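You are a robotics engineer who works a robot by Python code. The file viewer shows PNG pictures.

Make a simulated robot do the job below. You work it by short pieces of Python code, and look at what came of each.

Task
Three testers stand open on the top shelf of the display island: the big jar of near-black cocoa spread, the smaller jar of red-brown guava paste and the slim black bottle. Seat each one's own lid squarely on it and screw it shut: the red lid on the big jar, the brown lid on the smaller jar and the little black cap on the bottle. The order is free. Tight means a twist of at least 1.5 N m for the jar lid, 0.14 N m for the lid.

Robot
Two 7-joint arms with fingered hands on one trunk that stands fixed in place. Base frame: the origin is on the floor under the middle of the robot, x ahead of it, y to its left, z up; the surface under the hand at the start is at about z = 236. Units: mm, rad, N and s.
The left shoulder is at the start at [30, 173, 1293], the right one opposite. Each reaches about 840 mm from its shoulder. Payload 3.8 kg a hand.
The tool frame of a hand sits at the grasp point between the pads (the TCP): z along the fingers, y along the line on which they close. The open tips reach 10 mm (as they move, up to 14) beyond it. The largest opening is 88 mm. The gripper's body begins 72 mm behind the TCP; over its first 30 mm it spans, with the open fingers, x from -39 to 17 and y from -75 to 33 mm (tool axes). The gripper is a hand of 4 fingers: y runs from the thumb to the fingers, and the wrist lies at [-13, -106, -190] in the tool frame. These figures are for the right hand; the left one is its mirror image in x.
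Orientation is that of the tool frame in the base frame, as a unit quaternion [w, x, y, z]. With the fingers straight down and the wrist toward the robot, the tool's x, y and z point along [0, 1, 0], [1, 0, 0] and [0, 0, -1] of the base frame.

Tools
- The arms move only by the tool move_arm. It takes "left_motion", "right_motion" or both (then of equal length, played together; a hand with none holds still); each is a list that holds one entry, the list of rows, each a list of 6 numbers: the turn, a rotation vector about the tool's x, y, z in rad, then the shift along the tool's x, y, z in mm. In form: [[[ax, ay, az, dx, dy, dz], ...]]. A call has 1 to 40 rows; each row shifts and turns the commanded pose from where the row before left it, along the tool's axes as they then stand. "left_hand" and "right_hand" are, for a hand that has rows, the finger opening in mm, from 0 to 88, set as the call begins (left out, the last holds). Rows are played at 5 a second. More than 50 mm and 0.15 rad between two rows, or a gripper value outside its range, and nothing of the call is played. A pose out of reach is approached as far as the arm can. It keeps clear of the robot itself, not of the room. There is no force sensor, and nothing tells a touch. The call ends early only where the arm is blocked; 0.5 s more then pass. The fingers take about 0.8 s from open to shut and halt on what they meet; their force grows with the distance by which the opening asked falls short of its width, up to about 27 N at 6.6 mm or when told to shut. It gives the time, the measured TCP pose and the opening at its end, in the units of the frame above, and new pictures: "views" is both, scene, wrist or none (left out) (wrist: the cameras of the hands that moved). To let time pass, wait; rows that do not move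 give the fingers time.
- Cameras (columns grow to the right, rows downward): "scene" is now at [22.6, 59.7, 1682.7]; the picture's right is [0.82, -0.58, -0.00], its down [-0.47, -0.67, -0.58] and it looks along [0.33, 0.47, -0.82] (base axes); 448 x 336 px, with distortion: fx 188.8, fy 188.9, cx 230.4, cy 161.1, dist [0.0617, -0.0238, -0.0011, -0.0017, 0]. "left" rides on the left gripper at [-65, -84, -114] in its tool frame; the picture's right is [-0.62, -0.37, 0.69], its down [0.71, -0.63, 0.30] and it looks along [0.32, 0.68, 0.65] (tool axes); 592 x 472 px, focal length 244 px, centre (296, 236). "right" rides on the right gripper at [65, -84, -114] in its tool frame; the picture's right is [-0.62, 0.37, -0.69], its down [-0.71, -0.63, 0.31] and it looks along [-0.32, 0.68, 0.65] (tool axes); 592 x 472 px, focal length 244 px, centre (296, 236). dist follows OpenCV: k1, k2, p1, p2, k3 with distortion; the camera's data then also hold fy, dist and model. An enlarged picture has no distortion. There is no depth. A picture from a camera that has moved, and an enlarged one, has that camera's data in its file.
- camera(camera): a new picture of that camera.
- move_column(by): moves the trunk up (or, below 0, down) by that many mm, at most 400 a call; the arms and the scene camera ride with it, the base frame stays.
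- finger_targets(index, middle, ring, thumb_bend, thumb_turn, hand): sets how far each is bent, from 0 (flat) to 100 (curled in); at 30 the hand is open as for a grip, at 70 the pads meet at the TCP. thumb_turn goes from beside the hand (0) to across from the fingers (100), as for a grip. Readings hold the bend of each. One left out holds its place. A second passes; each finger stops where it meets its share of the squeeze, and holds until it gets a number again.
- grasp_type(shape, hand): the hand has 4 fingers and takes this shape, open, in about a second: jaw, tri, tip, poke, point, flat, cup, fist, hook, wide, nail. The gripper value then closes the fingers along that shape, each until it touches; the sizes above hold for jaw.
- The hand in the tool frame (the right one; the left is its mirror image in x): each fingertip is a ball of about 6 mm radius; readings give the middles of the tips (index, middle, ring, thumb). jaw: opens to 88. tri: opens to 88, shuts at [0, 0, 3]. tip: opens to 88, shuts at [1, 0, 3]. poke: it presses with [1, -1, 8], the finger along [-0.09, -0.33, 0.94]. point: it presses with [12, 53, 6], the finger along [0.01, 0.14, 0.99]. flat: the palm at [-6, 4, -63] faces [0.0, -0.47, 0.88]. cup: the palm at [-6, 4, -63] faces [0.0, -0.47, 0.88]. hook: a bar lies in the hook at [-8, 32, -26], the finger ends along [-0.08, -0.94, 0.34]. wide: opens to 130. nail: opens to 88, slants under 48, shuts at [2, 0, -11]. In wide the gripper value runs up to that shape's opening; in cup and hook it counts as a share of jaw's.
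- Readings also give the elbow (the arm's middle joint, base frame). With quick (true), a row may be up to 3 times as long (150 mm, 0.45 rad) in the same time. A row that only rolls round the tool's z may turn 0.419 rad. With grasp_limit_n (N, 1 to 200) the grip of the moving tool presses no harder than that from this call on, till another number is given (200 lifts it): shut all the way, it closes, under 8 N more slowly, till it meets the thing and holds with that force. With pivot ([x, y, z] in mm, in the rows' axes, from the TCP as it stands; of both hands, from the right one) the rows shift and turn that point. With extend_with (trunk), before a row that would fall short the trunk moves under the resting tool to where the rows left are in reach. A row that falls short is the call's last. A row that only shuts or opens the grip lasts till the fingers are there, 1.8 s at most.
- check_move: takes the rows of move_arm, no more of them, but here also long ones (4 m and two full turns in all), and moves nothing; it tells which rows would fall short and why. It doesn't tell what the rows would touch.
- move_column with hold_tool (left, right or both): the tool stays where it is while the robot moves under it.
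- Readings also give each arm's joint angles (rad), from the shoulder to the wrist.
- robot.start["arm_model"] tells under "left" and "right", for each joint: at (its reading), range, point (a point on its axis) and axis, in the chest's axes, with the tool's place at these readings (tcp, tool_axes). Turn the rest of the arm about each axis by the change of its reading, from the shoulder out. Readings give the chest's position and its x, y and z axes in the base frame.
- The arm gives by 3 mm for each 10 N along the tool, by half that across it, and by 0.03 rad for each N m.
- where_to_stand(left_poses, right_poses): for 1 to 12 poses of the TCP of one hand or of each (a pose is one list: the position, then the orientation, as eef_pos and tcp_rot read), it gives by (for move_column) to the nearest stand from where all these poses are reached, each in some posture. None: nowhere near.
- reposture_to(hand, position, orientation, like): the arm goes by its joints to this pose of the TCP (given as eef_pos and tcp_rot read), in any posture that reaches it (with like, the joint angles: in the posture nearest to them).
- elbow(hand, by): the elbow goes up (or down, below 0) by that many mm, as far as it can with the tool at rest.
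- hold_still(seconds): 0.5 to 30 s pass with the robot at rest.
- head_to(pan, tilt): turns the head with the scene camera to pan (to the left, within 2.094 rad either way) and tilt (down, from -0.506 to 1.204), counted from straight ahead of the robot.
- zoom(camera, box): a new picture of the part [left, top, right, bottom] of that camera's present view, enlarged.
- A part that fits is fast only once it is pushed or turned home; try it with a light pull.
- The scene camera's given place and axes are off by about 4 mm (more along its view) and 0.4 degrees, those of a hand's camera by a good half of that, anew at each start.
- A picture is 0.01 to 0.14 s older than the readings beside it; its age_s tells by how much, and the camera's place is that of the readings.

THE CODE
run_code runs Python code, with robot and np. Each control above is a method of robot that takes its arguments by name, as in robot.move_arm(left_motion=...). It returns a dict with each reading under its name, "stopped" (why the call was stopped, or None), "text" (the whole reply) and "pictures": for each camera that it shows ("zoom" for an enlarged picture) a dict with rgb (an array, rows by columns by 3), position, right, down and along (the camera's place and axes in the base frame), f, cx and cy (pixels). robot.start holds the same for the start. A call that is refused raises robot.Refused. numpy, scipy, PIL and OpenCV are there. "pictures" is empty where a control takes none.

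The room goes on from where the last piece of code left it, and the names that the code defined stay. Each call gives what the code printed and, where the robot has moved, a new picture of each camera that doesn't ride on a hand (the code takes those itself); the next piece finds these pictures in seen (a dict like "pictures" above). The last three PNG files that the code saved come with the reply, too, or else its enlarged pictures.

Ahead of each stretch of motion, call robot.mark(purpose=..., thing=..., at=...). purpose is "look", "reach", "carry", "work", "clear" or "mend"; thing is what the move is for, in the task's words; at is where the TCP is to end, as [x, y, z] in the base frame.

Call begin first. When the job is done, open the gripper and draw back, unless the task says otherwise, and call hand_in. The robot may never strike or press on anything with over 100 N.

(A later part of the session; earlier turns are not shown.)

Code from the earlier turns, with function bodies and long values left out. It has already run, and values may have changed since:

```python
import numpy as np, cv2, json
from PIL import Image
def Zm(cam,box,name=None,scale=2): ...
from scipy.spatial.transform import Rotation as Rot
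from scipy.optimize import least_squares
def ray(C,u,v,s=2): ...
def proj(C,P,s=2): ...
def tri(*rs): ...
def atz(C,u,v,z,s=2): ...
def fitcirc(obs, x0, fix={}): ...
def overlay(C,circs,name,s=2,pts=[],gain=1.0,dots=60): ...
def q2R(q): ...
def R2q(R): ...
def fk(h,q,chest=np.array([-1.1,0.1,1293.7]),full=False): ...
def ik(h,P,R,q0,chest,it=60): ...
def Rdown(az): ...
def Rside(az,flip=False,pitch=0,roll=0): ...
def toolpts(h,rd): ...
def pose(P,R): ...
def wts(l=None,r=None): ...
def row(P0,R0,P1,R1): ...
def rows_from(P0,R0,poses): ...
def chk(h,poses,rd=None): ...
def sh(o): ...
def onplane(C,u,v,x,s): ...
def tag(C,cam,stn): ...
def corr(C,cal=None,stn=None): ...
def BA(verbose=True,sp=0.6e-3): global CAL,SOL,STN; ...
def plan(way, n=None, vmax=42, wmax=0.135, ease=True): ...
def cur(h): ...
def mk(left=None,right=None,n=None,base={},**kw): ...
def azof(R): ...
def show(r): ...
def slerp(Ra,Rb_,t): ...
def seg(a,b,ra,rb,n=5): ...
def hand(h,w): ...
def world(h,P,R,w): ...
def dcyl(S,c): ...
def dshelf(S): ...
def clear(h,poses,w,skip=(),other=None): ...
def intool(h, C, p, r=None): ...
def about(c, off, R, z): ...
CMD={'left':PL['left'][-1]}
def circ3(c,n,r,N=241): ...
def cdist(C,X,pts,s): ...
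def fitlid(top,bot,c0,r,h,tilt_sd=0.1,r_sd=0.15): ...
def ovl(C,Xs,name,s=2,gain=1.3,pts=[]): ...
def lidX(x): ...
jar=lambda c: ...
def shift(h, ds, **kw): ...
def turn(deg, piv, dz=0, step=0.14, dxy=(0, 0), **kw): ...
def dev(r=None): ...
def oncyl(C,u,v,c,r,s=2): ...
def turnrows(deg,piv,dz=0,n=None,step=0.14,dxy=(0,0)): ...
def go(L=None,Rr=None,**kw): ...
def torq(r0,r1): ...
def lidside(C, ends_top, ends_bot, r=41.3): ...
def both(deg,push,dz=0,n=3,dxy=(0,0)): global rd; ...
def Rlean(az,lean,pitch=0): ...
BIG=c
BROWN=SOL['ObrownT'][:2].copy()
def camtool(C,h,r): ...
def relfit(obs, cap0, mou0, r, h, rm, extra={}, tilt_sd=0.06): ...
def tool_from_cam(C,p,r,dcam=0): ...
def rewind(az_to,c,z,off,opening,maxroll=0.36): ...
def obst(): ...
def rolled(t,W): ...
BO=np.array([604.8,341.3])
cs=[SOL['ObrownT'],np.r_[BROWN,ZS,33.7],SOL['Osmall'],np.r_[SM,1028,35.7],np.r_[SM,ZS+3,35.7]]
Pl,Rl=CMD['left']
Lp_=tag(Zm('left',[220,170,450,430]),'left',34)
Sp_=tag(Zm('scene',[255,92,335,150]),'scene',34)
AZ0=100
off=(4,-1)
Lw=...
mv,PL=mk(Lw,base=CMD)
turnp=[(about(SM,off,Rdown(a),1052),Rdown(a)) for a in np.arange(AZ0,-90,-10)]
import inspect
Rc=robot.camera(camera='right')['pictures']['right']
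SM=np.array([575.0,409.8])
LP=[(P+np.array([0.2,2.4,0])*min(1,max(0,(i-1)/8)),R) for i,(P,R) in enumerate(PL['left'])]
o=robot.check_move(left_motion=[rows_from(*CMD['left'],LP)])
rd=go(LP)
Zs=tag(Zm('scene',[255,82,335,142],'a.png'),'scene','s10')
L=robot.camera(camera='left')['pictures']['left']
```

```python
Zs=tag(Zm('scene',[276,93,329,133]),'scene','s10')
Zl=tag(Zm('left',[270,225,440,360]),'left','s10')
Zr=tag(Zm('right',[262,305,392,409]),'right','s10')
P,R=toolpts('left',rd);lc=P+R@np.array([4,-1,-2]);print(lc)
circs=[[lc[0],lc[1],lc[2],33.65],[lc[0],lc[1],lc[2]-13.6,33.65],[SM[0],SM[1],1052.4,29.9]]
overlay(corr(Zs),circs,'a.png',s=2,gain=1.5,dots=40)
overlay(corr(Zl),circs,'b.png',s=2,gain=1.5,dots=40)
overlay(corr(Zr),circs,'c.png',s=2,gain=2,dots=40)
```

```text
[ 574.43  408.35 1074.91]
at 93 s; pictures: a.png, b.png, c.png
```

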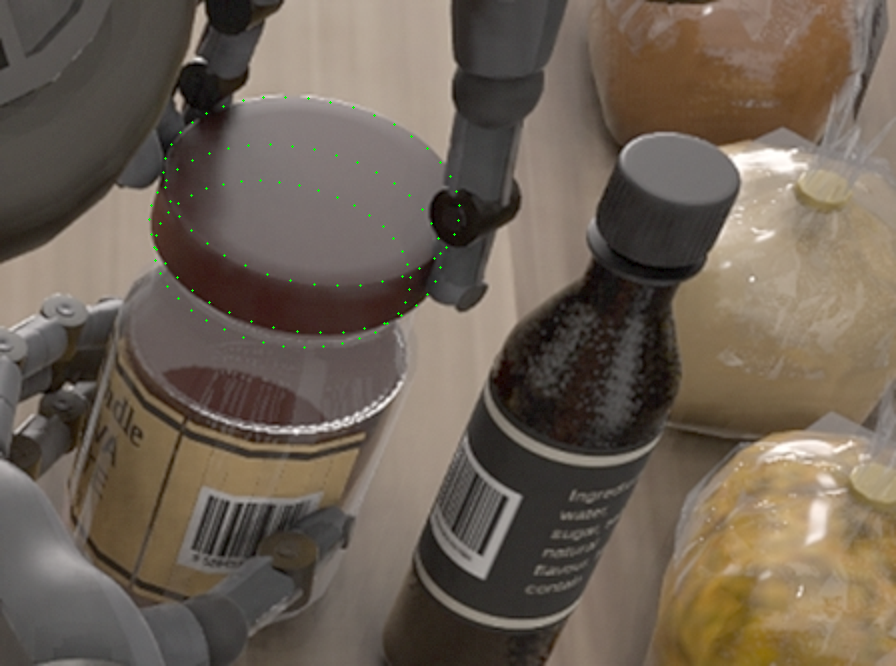

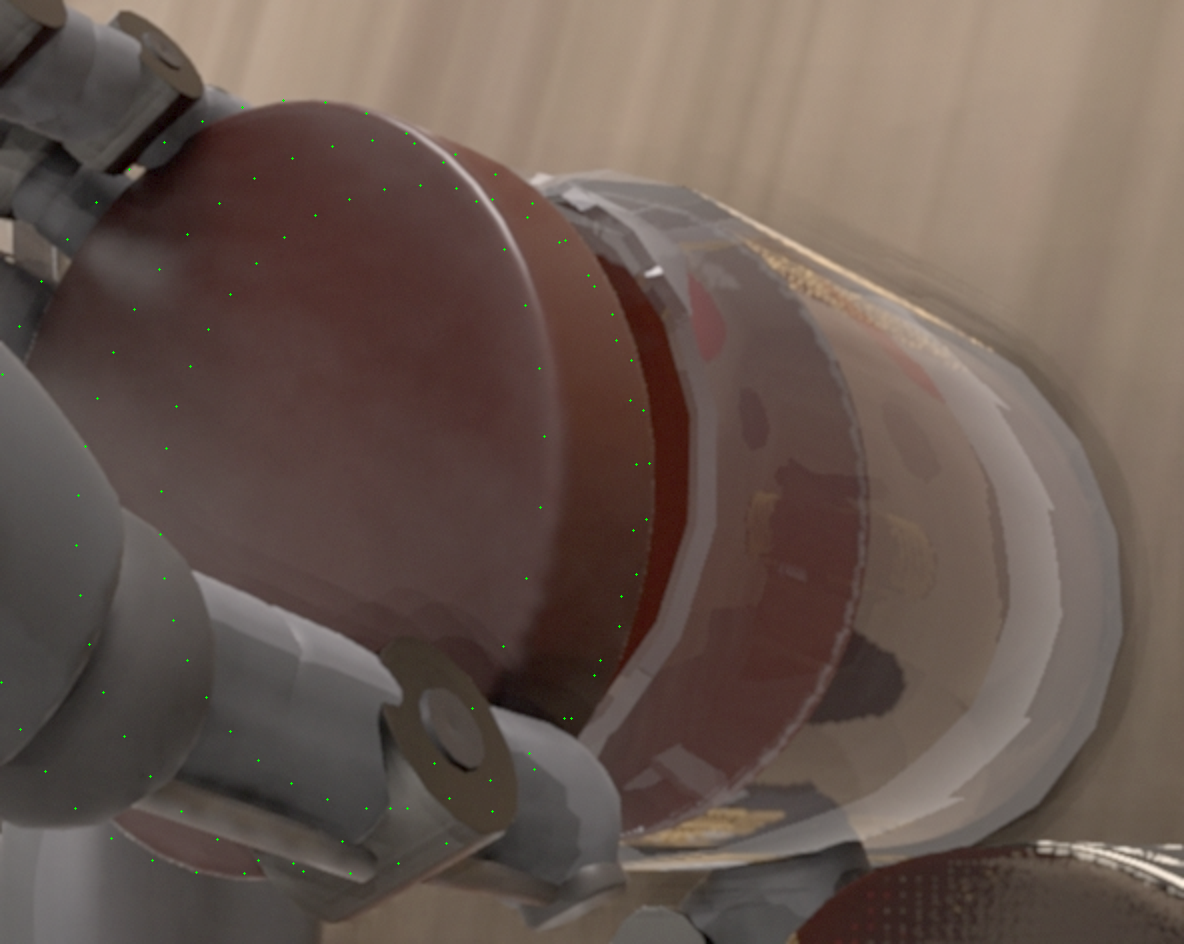

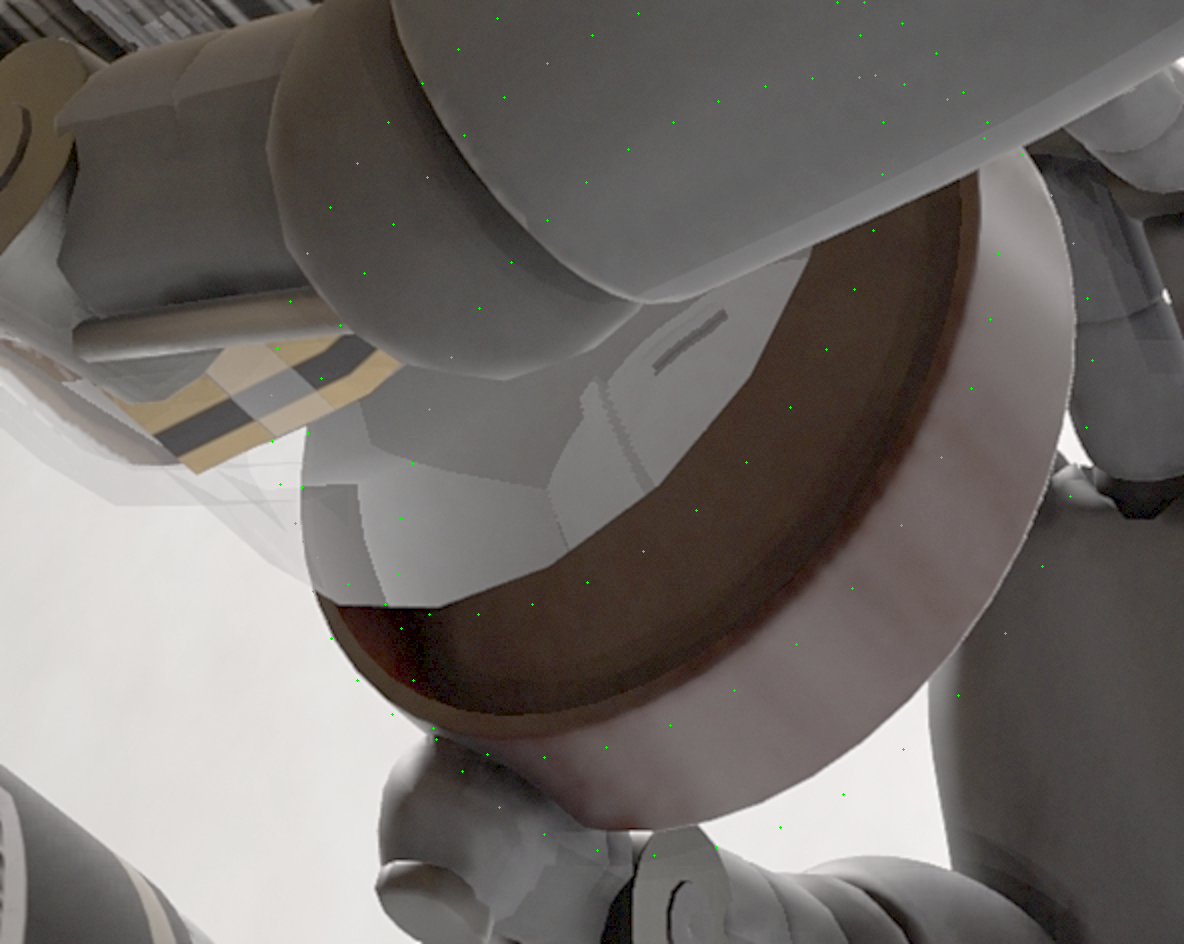

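```python
obs=[(Zr,{'bot':[(302,500),(305,440),(330,635),(375,693),(500,737),(560,735),(650,706),(740,648),(820,565),(890,475),(945,370),(975,270),(978,180)],
          'top':[(1050,200),(1072,290),(1072,380),(1050,480),(1000,585),(930,678),(820,770),(720,817),(630,830)],
          'rim':[(340,606),(440,608),(552,566),(660,485),(750,378),(811,255)]}),
     (Zl,{'top':[(200,131),(310,100),(390,120),(490,205),(535,300),(557,420),(550,540),(115,820),(200,870),(100,215),(35,345)],
          'bot':[(480,158),(560,212),(620,310),(650,420),(650,530),(620,660)],
          'base':[(1020,368),(1080,440),(1115,535),(1122,630),(1095,730),(1040,803),(945,850)]}),
     (Zs,{'top':[(230,101),(290,96),(350,105),(410,135),(165,170),(200,245),(260,278),(330,287),(400,274)],
          'bot':[(152,225),(170,272),(230,316),(310,336),(380,325),(420,300)]})]
x=relfit(obs,lc,[575,409.8,1052.4],33.65,13.6,29.9,extra={'base':(-92.4,35.2)})
cams=sorted({C['cam'] for C,_ in obs})
def shown(C,x,cams,name,gain,more=[]):
    D=dict(corr(C,stn={}));i=cams.index(C['cam']);D['position']=D['position']+x[9+3*i:12+3*i]
    overlay(D,[[*x[:3],33.65],[x[0],x[1],x[2]-x[8],33.65],[*x[5:8],29.9],[x[5],x[6],960,35.2]]+[[x[5],x[6],z,r] for z,r in more],name,s=2,gain=gain,dots=60)
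shown(Zs,x,cams,'a.png',1.5,[(1034,35.7)]);shown(Zl,x,cams,'b.png',1.5,[(1034,35.7)]);shown(Zr,x,cams,'c.png',2,[(1034,35.7)])
```

```text
top [ 574.94  408.54 1073.69] tilt deg [-1.8  -0.68] mouth [ 579.59  409.83 1051.59] h 13.42 cams [-0.39  0.73  0.04  0.64 -0.25  0.12 -0.21 -0.42 -0.17]
bottom - mouth [-4.23 -1.12  8.69] res [-1.1 -0.4 -0.2  0.3  0.   1.   1.1  0.2 -2.1 -1.5 -0.6  0.4 -0.   0.4  0.   0.4  0.9  0.5 -0.  -0.5 -0.5 -0.8  2.6  0.7 -0.3 -0.7 -0.4 -0.  -0.1  0.7  0.3
  0.9  0.4  0.4  0.3  0.4  1.4  0.9 -0.7 -1.   0.3 -0.2  0.1 -0.3  0.3  0.6 -0.3 -1.9 -1.6 -0.4  0.5 -0.3  0.8 -0.2 -0.1 -0.6 -0.5  0.5  0.5 -0.6 -1.1 -0.9
 -0.3 -0.1  0.5  0.1 -0.1 -0.5 -0.2 -0.4 -0.3  0.5  0.   0.4 -0.2  0.1 -0.1 -0.3 -0.1]
at 93 s; pictures: a.png, b.png, c.png
```

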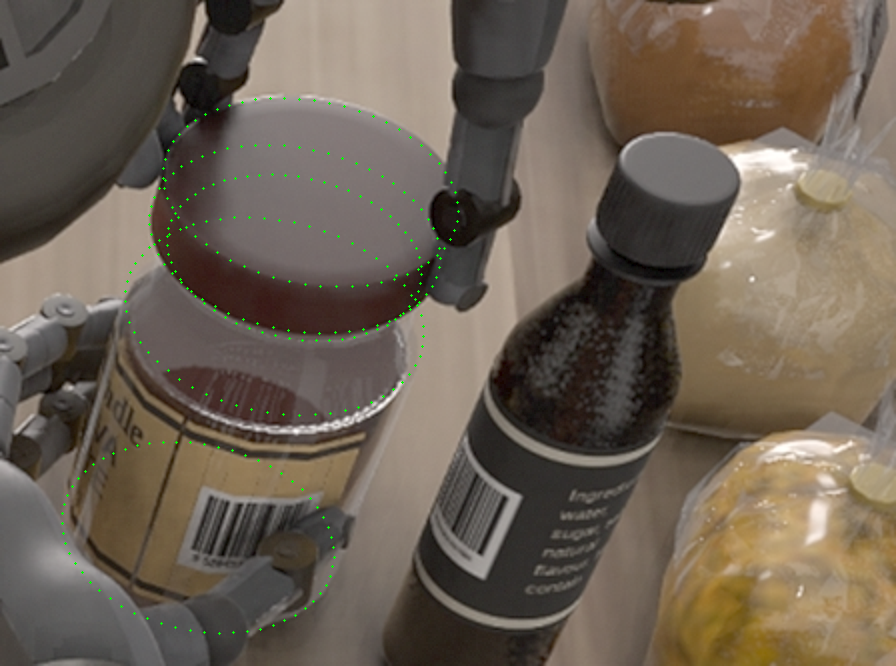

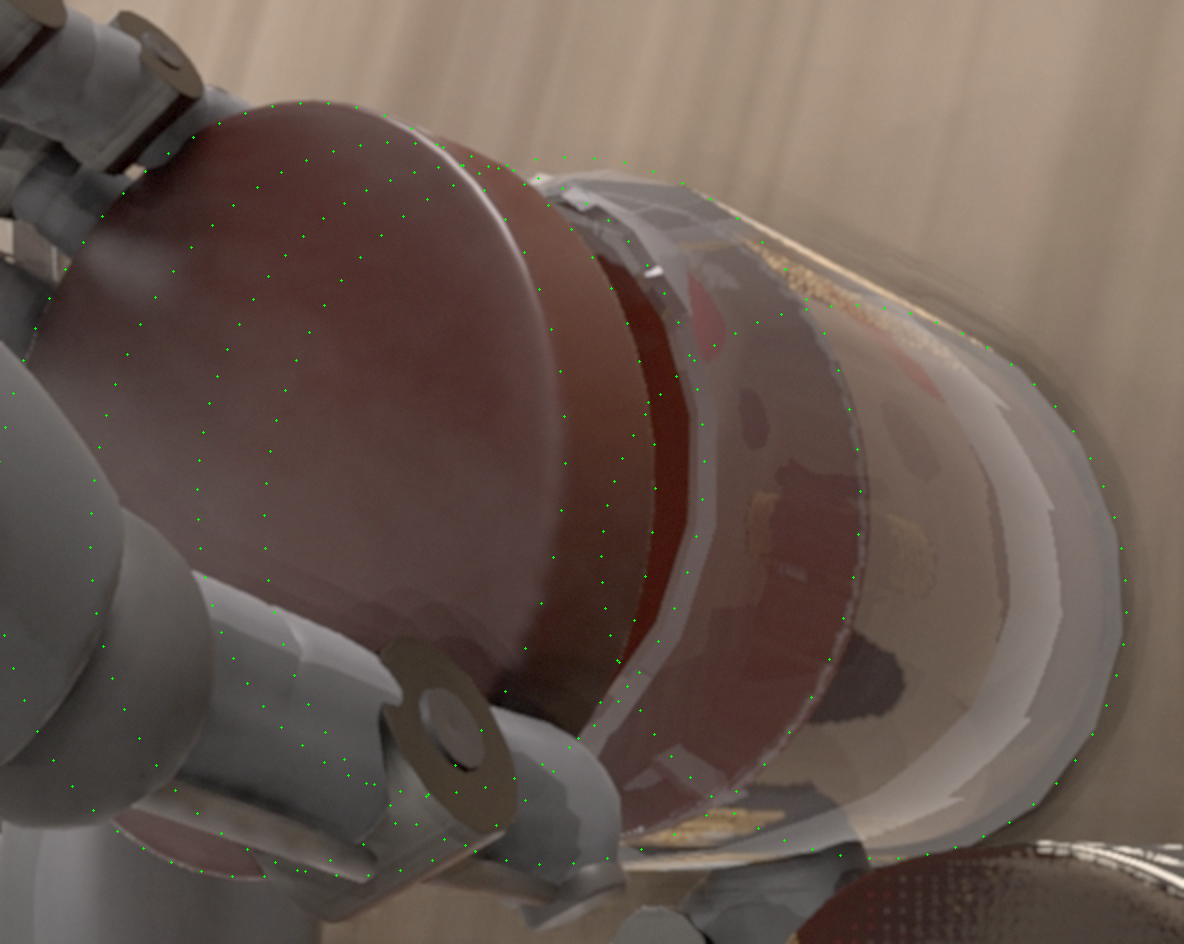

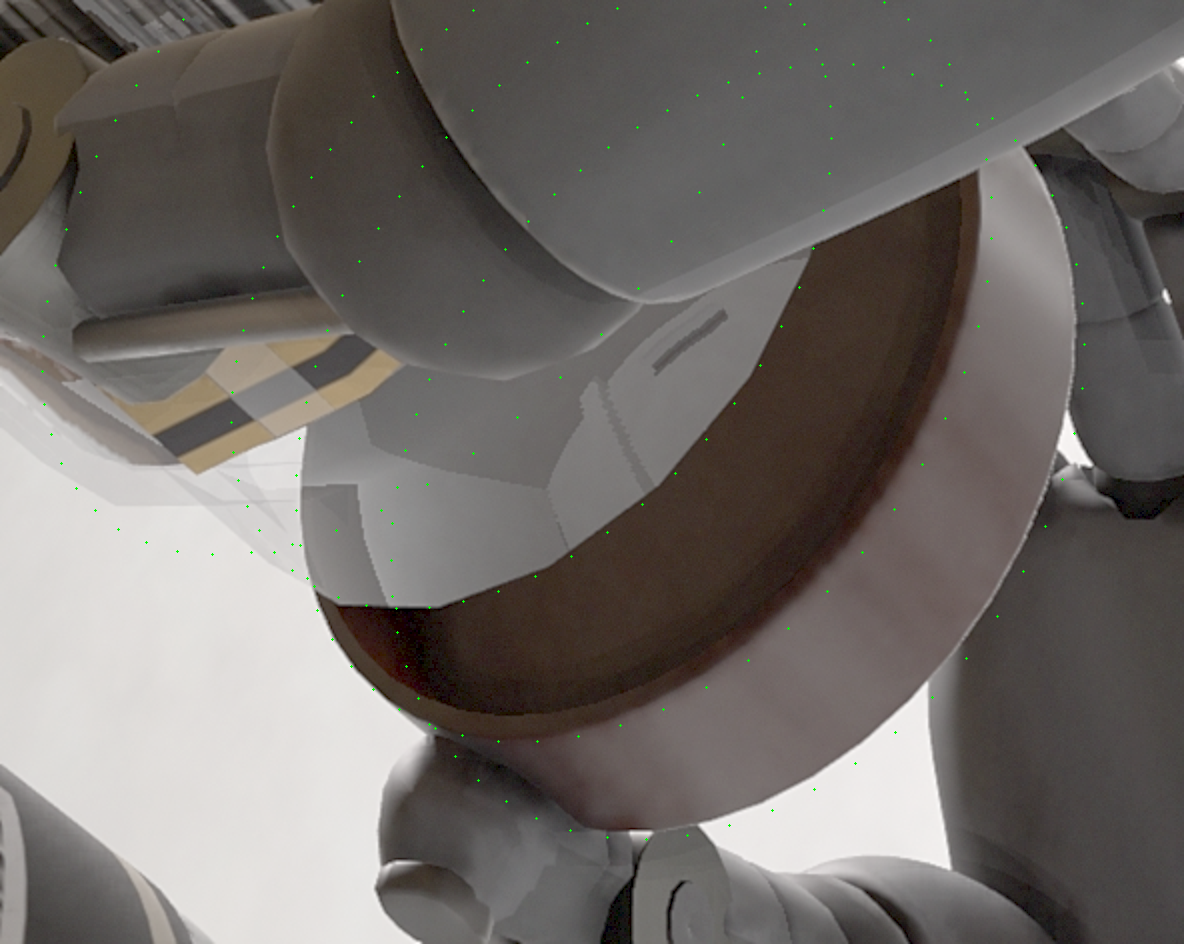

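```python
obs[1][1]['rim']=[(716,525),(714,410),(683,303),(682,637),(600,752)]
def relfit2(obs,cap0,mou0,rm0=29.9):
    cams=sorted({C['cam'] for C,_ in obs})
    def geo(x):
        n=np.array([x[3],x[4],1]);n/=np.linalg.norm(n)
        m=np.array([x[-4],x[-3],1]);m/=np.linalg.norm(m)
        return {'top':circ3(x[:3],n,33.65-.25),'bot':circ3(x[:3]-x[8]*n,n,33.65),'rim':circ3(x[5:8],m,x[-1]),'base':circ3(x[5:8]-92.6*m,m,x[-2])}
    def res(x):
        X=geo(x);o=[]
        for C,d in obs:
            i=cams.index(C['cam']);D=dict(corr(C,stn={}));D['position']=D['position']+x[9+3*i:12+3*i]
            for k,p in d.items(): o+=list(cdist(D,X[k],p,2)/3)
        return o+[x[3]/.06,x[4]/.06,(x[8]-13.6)/.4]+list(x[9:-4]/1.5)+[x[-4]/.02,x[-3]/.02,(x[-2]-35.5)/.5,(x[-1]-rm0)/.7]
    x0=np.r_[cap0,0,0,mou0,13.6,np.zeros(3*len(cams)),0,0,35.5,rm0]
    o=least_squares(res,x0,loss='soft_l1',x_scale=[1,1,1,.03,.03]+[1]*(len(x0)-9)+[.03,.03,1,1])
    x=o.x;n=np.array([x[3],x[4],1]);n/=np.linalg.norm(n)
    print('top',x[:3],'tilt deg',np.degrees(x[3:5]),'mouth',x[5:8],'h',round(x[8],2),'cams',x[9:-4],'jar tilt',np.degrees(x[-4:-2]),'radii',x[-2:]);print('bottom - mouth',x[:3]-x[8]*n-x[5:8],'res',np.round(o.fun,1))
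    return x,geo(x),cams
x,X,cams=relfit2(obs,lc,[579,409.8,1052.4])
def shown2(C,x,X,cams,name,gain):
    D=dict(corr(C,stn={}));i=cams.index(C['cam']);D['position']=D['position']+x[9+3*i:12+3*i]
    s=2;im=np.array(Image.fromarray(C['rgb']).resize((C['rgb'].shape[1]*s,C['rgb'].shape[0]*s),Image.BICUBIC))
    im=(255*(im/255.)**(1/gain)).astype(np.uint8).copy()
    for k,P in X.items():
        st=max(1,len(P)//60)
        for u,v in proj(D,P[::st],s): cv2.circle(im,(int(round(u)),int(round(v))),1,(0,255,0) if k in('top','bot') else (255,255,0),-1)
    Image.fromarray(im).save(name)
shown2(Zs,x,X,cams,'a.png',1.5);shown2(Zl,x,X,cams,'b.png',1.5);shown2(Zr,x,X,cams,'c.png',2)
P,R=toolpts('left',rd);print('lid top in tool',R.T@(x[:3]-P),'normal in tool',R.T@np.array([x[3],x[4],1]))
```

```text
top [ 574.96  408.46 1073.79] tilt deg [-1.96 -0.53] mouth [ 579.58  409.06 1050.87] h 13.39 cams [-0.6   0.91 -0.24  0.8  -0.36  0.35 -0.15 -0.45 -0.1 ] jar tilt [ 0.53 -0.94] radii [35.5  30.31]
bottom - mouth [-4.15 -0.47  9.55] res [-0.7 -0.   0.1  0.5 -0.1  0.9  1.   0.1 -2.1 -1.4 -0.5  0.4 -0.   0.1 -0.1  0.4  0.9  0.6  0.1 -0.4 -0.3 -0.6  0.   0.1  0.1 -0.2 -0.1 -0.1 -0.2  0.6  0.1
  0.8  0.4  0.4  0.3 -0.2  0.7  0.9 -0.6 -1.3  0.1 -0.4 -0.1 -0.6 -0.1  0.8  0.2 -1.3 -1.   0.1  1.  -0.1 -0.2 -0.4  0.9 -0.5  0.9  0.8 -0.2 -0.2 -0.7 -0.5
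  0.4  0.5 -0.6 -1.  -0.8 -0.3 -0.1  0.5  0.1 -0.2 -0.6 -0.2 -0.5 -0.4  0.6 -0.2  0.5 -0.2  0.2 -0.1 -0.3 -0.1  0.5 -0.8  0.   0.6]
lid top in tool [ 3.45 -0.97 -0.88] normal in tool [ 0.04 -0.01 -1.  ]
at 93 s; pictures: a.png, b.png, c.png
```

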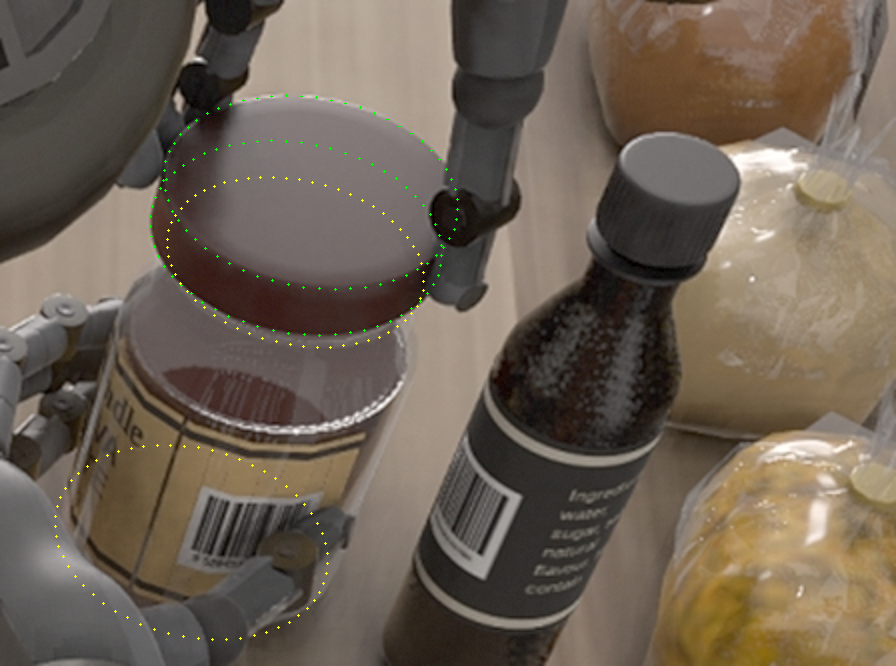

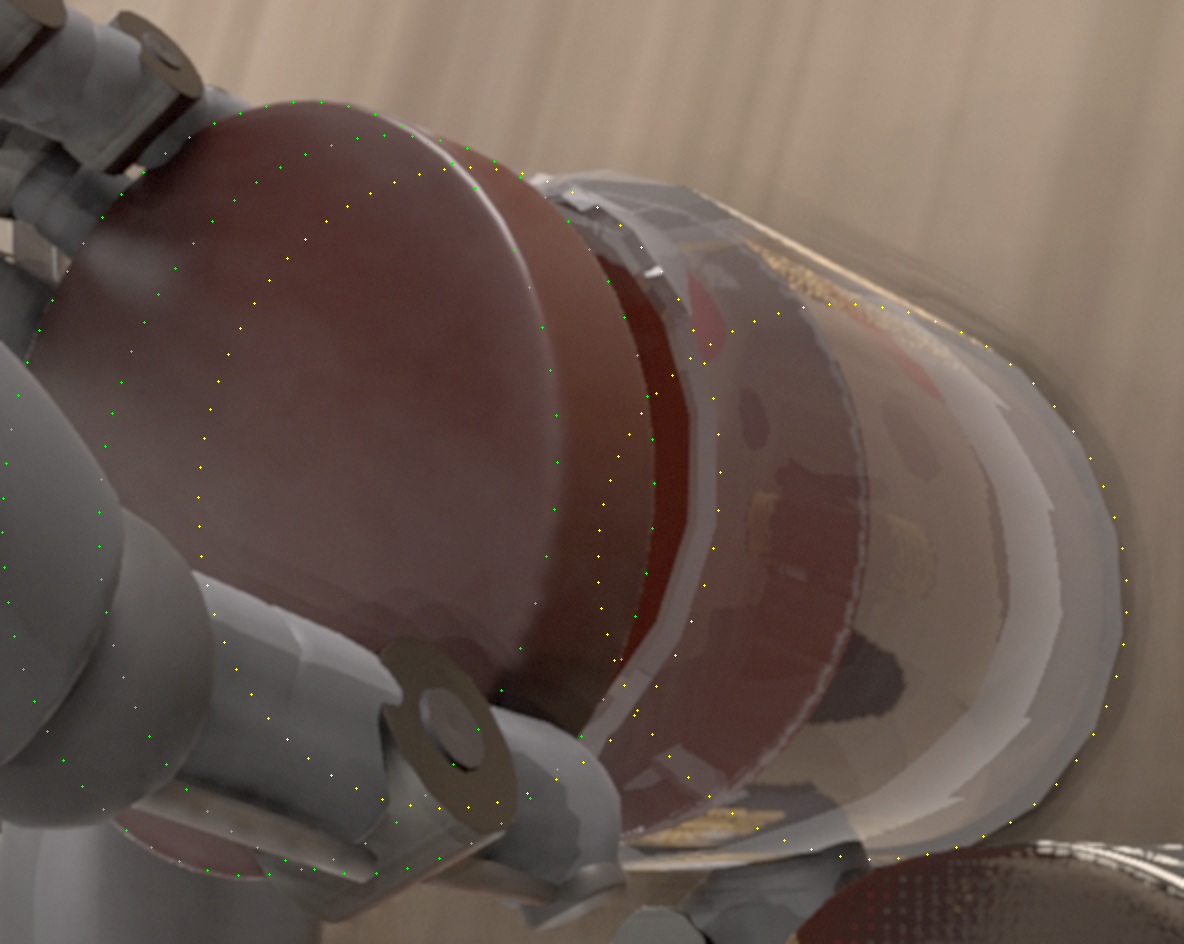

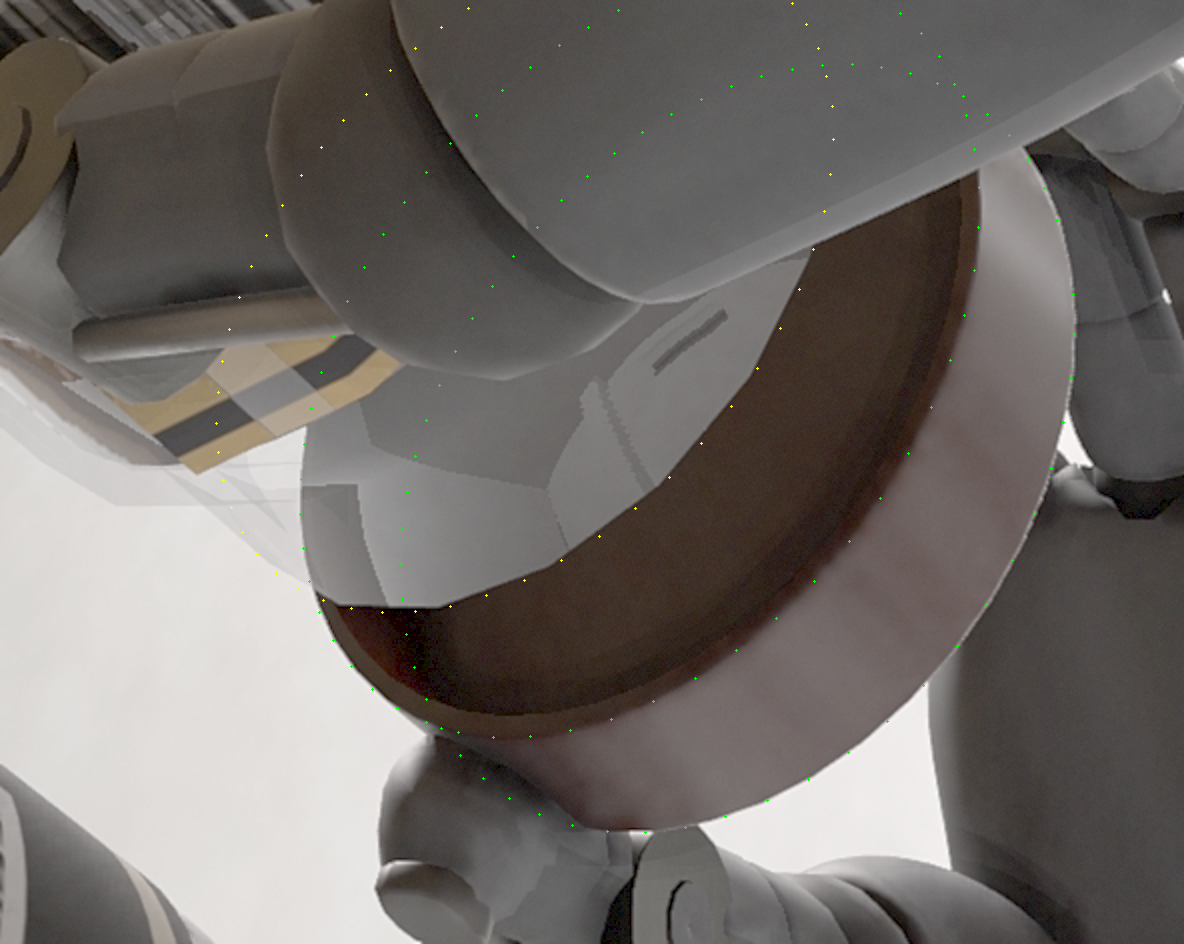

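```python
P0,R0=CMD['left']
PIV=np.array([3.5,-1.3,-0.9])
SM=np.array([579.5,409.3])
nl=np.array([x[3],x[4],1]);nl/=np.linalg.norm(nl)
rv=np.cross(nl,[0,0,1.])*0.85
R1=Rot.from_rotvec(rv).as_matrix()@R0
c0=P0+R0@PIV
d=np.array([4.55,0.7,0])
LP=[(c0+d*f+[0,0,dz]-R1@PIV,R1) for f,dz in [(0.85,-2.5),(1,-7),(1,-11.5),(1,-15.5),(1,-19)]]
print(clear('left',LP,64,skip=('small',),other=[CMD['right']]))
robot.mark(purpose='carry',thing='brown lid',at=[float(v) for v in LP[-1][0]])
rd=go(LP);show(rd);dev();print(rd['left_fingertips'],rd['right_fingertips'])
Zs=tag(Zm('scene',[276,93,329,133]),'scene','s11')
Zl=tag(Zm('left',[270,225,440,360]),'left','s11')
Zr=tag(Zm('right',[262,295,392,399]),'right','s11')
P,R=toolpts('left',rd);lc=P+R@PIV;print(lc)
circs=[[lc[0],lc[1],lc[2],33.65],[lc[0],lc[1],lc[2]-13.6,33.65],[SM[0],SM[1],1051,30.3]]
overlay(corr(Zs),circs,'a.png',s=2,gain=1.5,dots=40)
overlay(corr(Zl),circs,'b.png',s=2,gain=1.5,dots=40)
overlay(corr(Zr),circs,'c.png',s=2,gain=2,dots=40)
```

```text
{'big': (119.0, 'fing', 4), 'bottle': (6.7, 'thumb', 2), 'shelf': (84.6, 'fing', 4), 'other': (21.8, 'fing', 4)}
t 94.4 stopped None chest [0.7, -0.6, 1162.0]
left [ 584.   411.1 1052.9] yaz 99.6 z [-0.025, -0.014, -1.0] w 72.3 bend [43.0, 44.0, 46.0, 34.0, 99.0] q [0.419, 0.965, 0.578, 0.944, -1.433, 1.607, 1.906] elb [294.5, 319.9, 1279.1]
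right [563.3 405.8 997.6] yaz 97.6 z [0.991, 0.133, -0.002] w 61.3 bend [41.0, 43.0, 44.0, 47.0, 100.0] q [-1.086, 1.791, -0.672, 0.841, 0.393, -0.639, -1.37] elb [194.2, 107.0, 1158.7]
["left joints allow a turn about the tool's z of: [2.793, -0.349]"]
left meas-cmd [ 1.73 -0.1  -0.49] rot(mrad) [-6.51 -4.29 -6.14] | fk-cmd [ 0.83 -0.34  0.25] [-5.63 -3.32 -5.77]
right meas-ref [-0.09 -0.8   0.6 ] rot(mrad) [-5.74  1.02 -6.58]
[[-5.0, 32.9, 5.6], [8.5, 35.1, 4.1], [22.8, 31.6, 0.1], [0.1, -39.6, 3.7]] [[4.4, 35.9, 4.7], [-8.9, 35.6, 3.3], [-23.3, 35.6, 0.8], [-0.2, -33.4, 3.1]]
[ 580.79  409.25 1053.91]
at 94 s; pictures: scene, a.png, b.png, c.png
```

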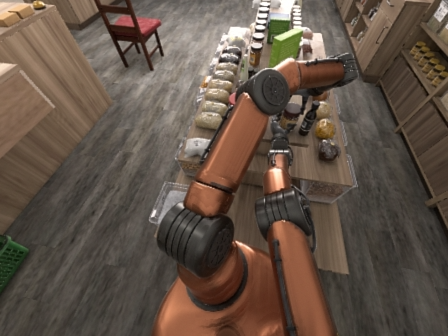

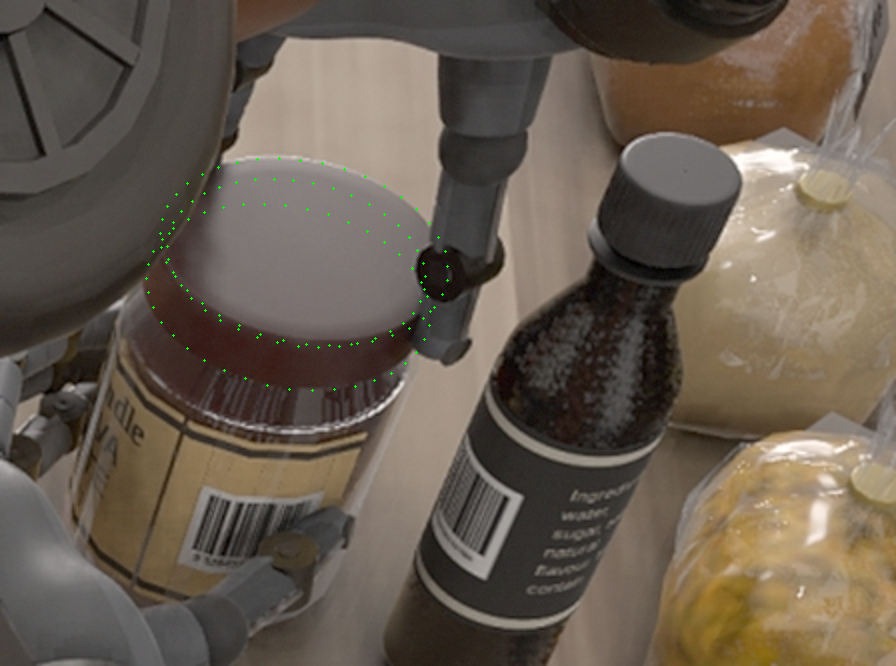

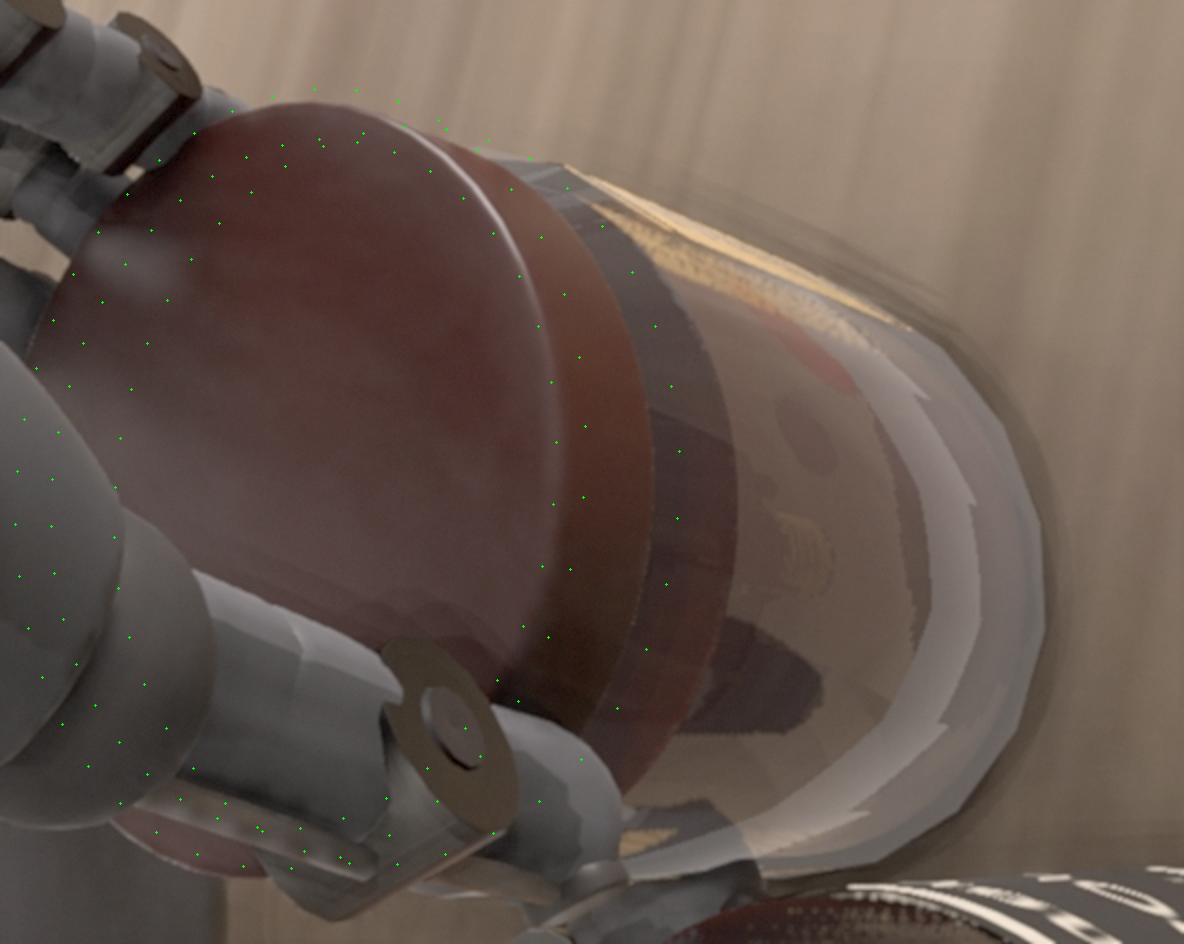

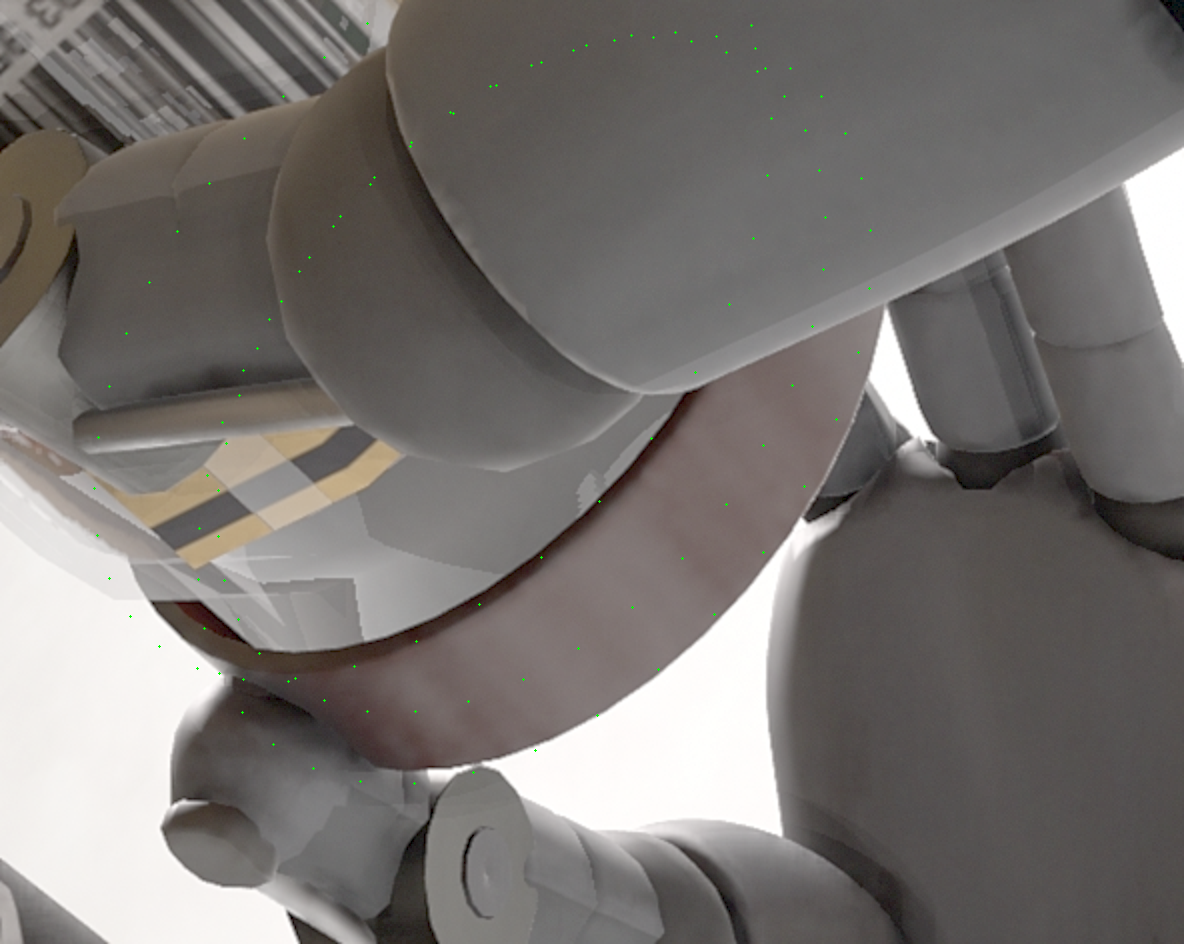

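```python
P0,R0=CMD['left']
r1=turnrows(0.01,PIV,dz=-2.0,n=1,dxy=(-0.3,0))
r2=turnrows(80,PIV,dz=-1.5,n=10)
robot.mark(purpose='work',thing='brown lid',at=[float(v) for v in CMD['left'][0]])
rd=robot.move_arm(left_motion=[r1+r2]);show(rd);dev();print(rd['left_fingertips'],rd['right_fingertips'])
def look3(stn,sb=[276,93,329,133],lb=[270,225,440,360],rb=[262,295,392,399]):
    global Zs,Zl,Zr
    Zs=tag(Zm('scene',sb),'scene',stn);Zl=tag(Zm('left',lb),'left',stn);Zr=tag(Zm('right',rb),'right',stn)
    P,R=toolpts('left',rd);lc=P+R@PIV;print('lid',lc)
    circs=[[lc[0],lc[1],lc[2],33.65],[lc[0],lc[1],lc[2]-13.6,33.65],[SM[0],SM[1],960,35.5]]
    overlay(corr(Zs),circs,'a.png',s=2,gain=1.5,dots=40)
    overlay(corr(Zl),circs,'b.png',s=2,gain=1.5,dots=40)
    overlay(corr(Zr),circs,'c.png',s=2,gain=2,dots=40)
look3('s12')
```

```text
t 97.1 stopped None chest [-0.2, -0.7, 1162.2]
left [ 582.8  405.1 1052.5] yaz 19.6 z [-0.007, 0.025, -1.0] w 71.7 bend [43.0, 45.0, 46.0, 35.0, 99.0] q [0.895, 0.707, 0.852, 1.513, -1.443, 0.721, 0.827] elb [190.8, 402.2, 1322.4]
right [562.9 405.7 997.7] yaz 97.6 z [0.991, 0.133, -0.002] w 60.5 bend [40.0, 43.0, 44.0, 48.0, 100.0] q [-1.086, 1.792, -0.672, 0.84, 0.396, -0.639, -1.374] elb [191.5, 107.6, 1159.6]
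["left joints allow a turn about the tool's z of: [1.396, -1.745]"]
left meas-cmd [ 1.62 -1.4   2.61] rot(mrad) [-2.79 -5.45 -6.32] | fk-cmd [ 0.84 -2.77  1.65] [-2.93 -5.02 -7.71]
right meas-ref [-0.49 -0.9   0.7 ] rot(mrad) [-5.74  1.02 -6.58]
[[-3.7, 32.7, 5.2], [10.0, 32.4, 3.9], [22.8, 31.6, 0.1], [-1.1, -40.9, 4.0]] [[4.7, 35.5, 6.1], [-8.9, 35.6, 3.3], [-23.3, 35.6, 0.8], [-0.2, -33.4, 3.1]]
lid [ 580.41  407.94 1053.49]
at 97 s; pictures: scene, a.png, b.png, c.png
```

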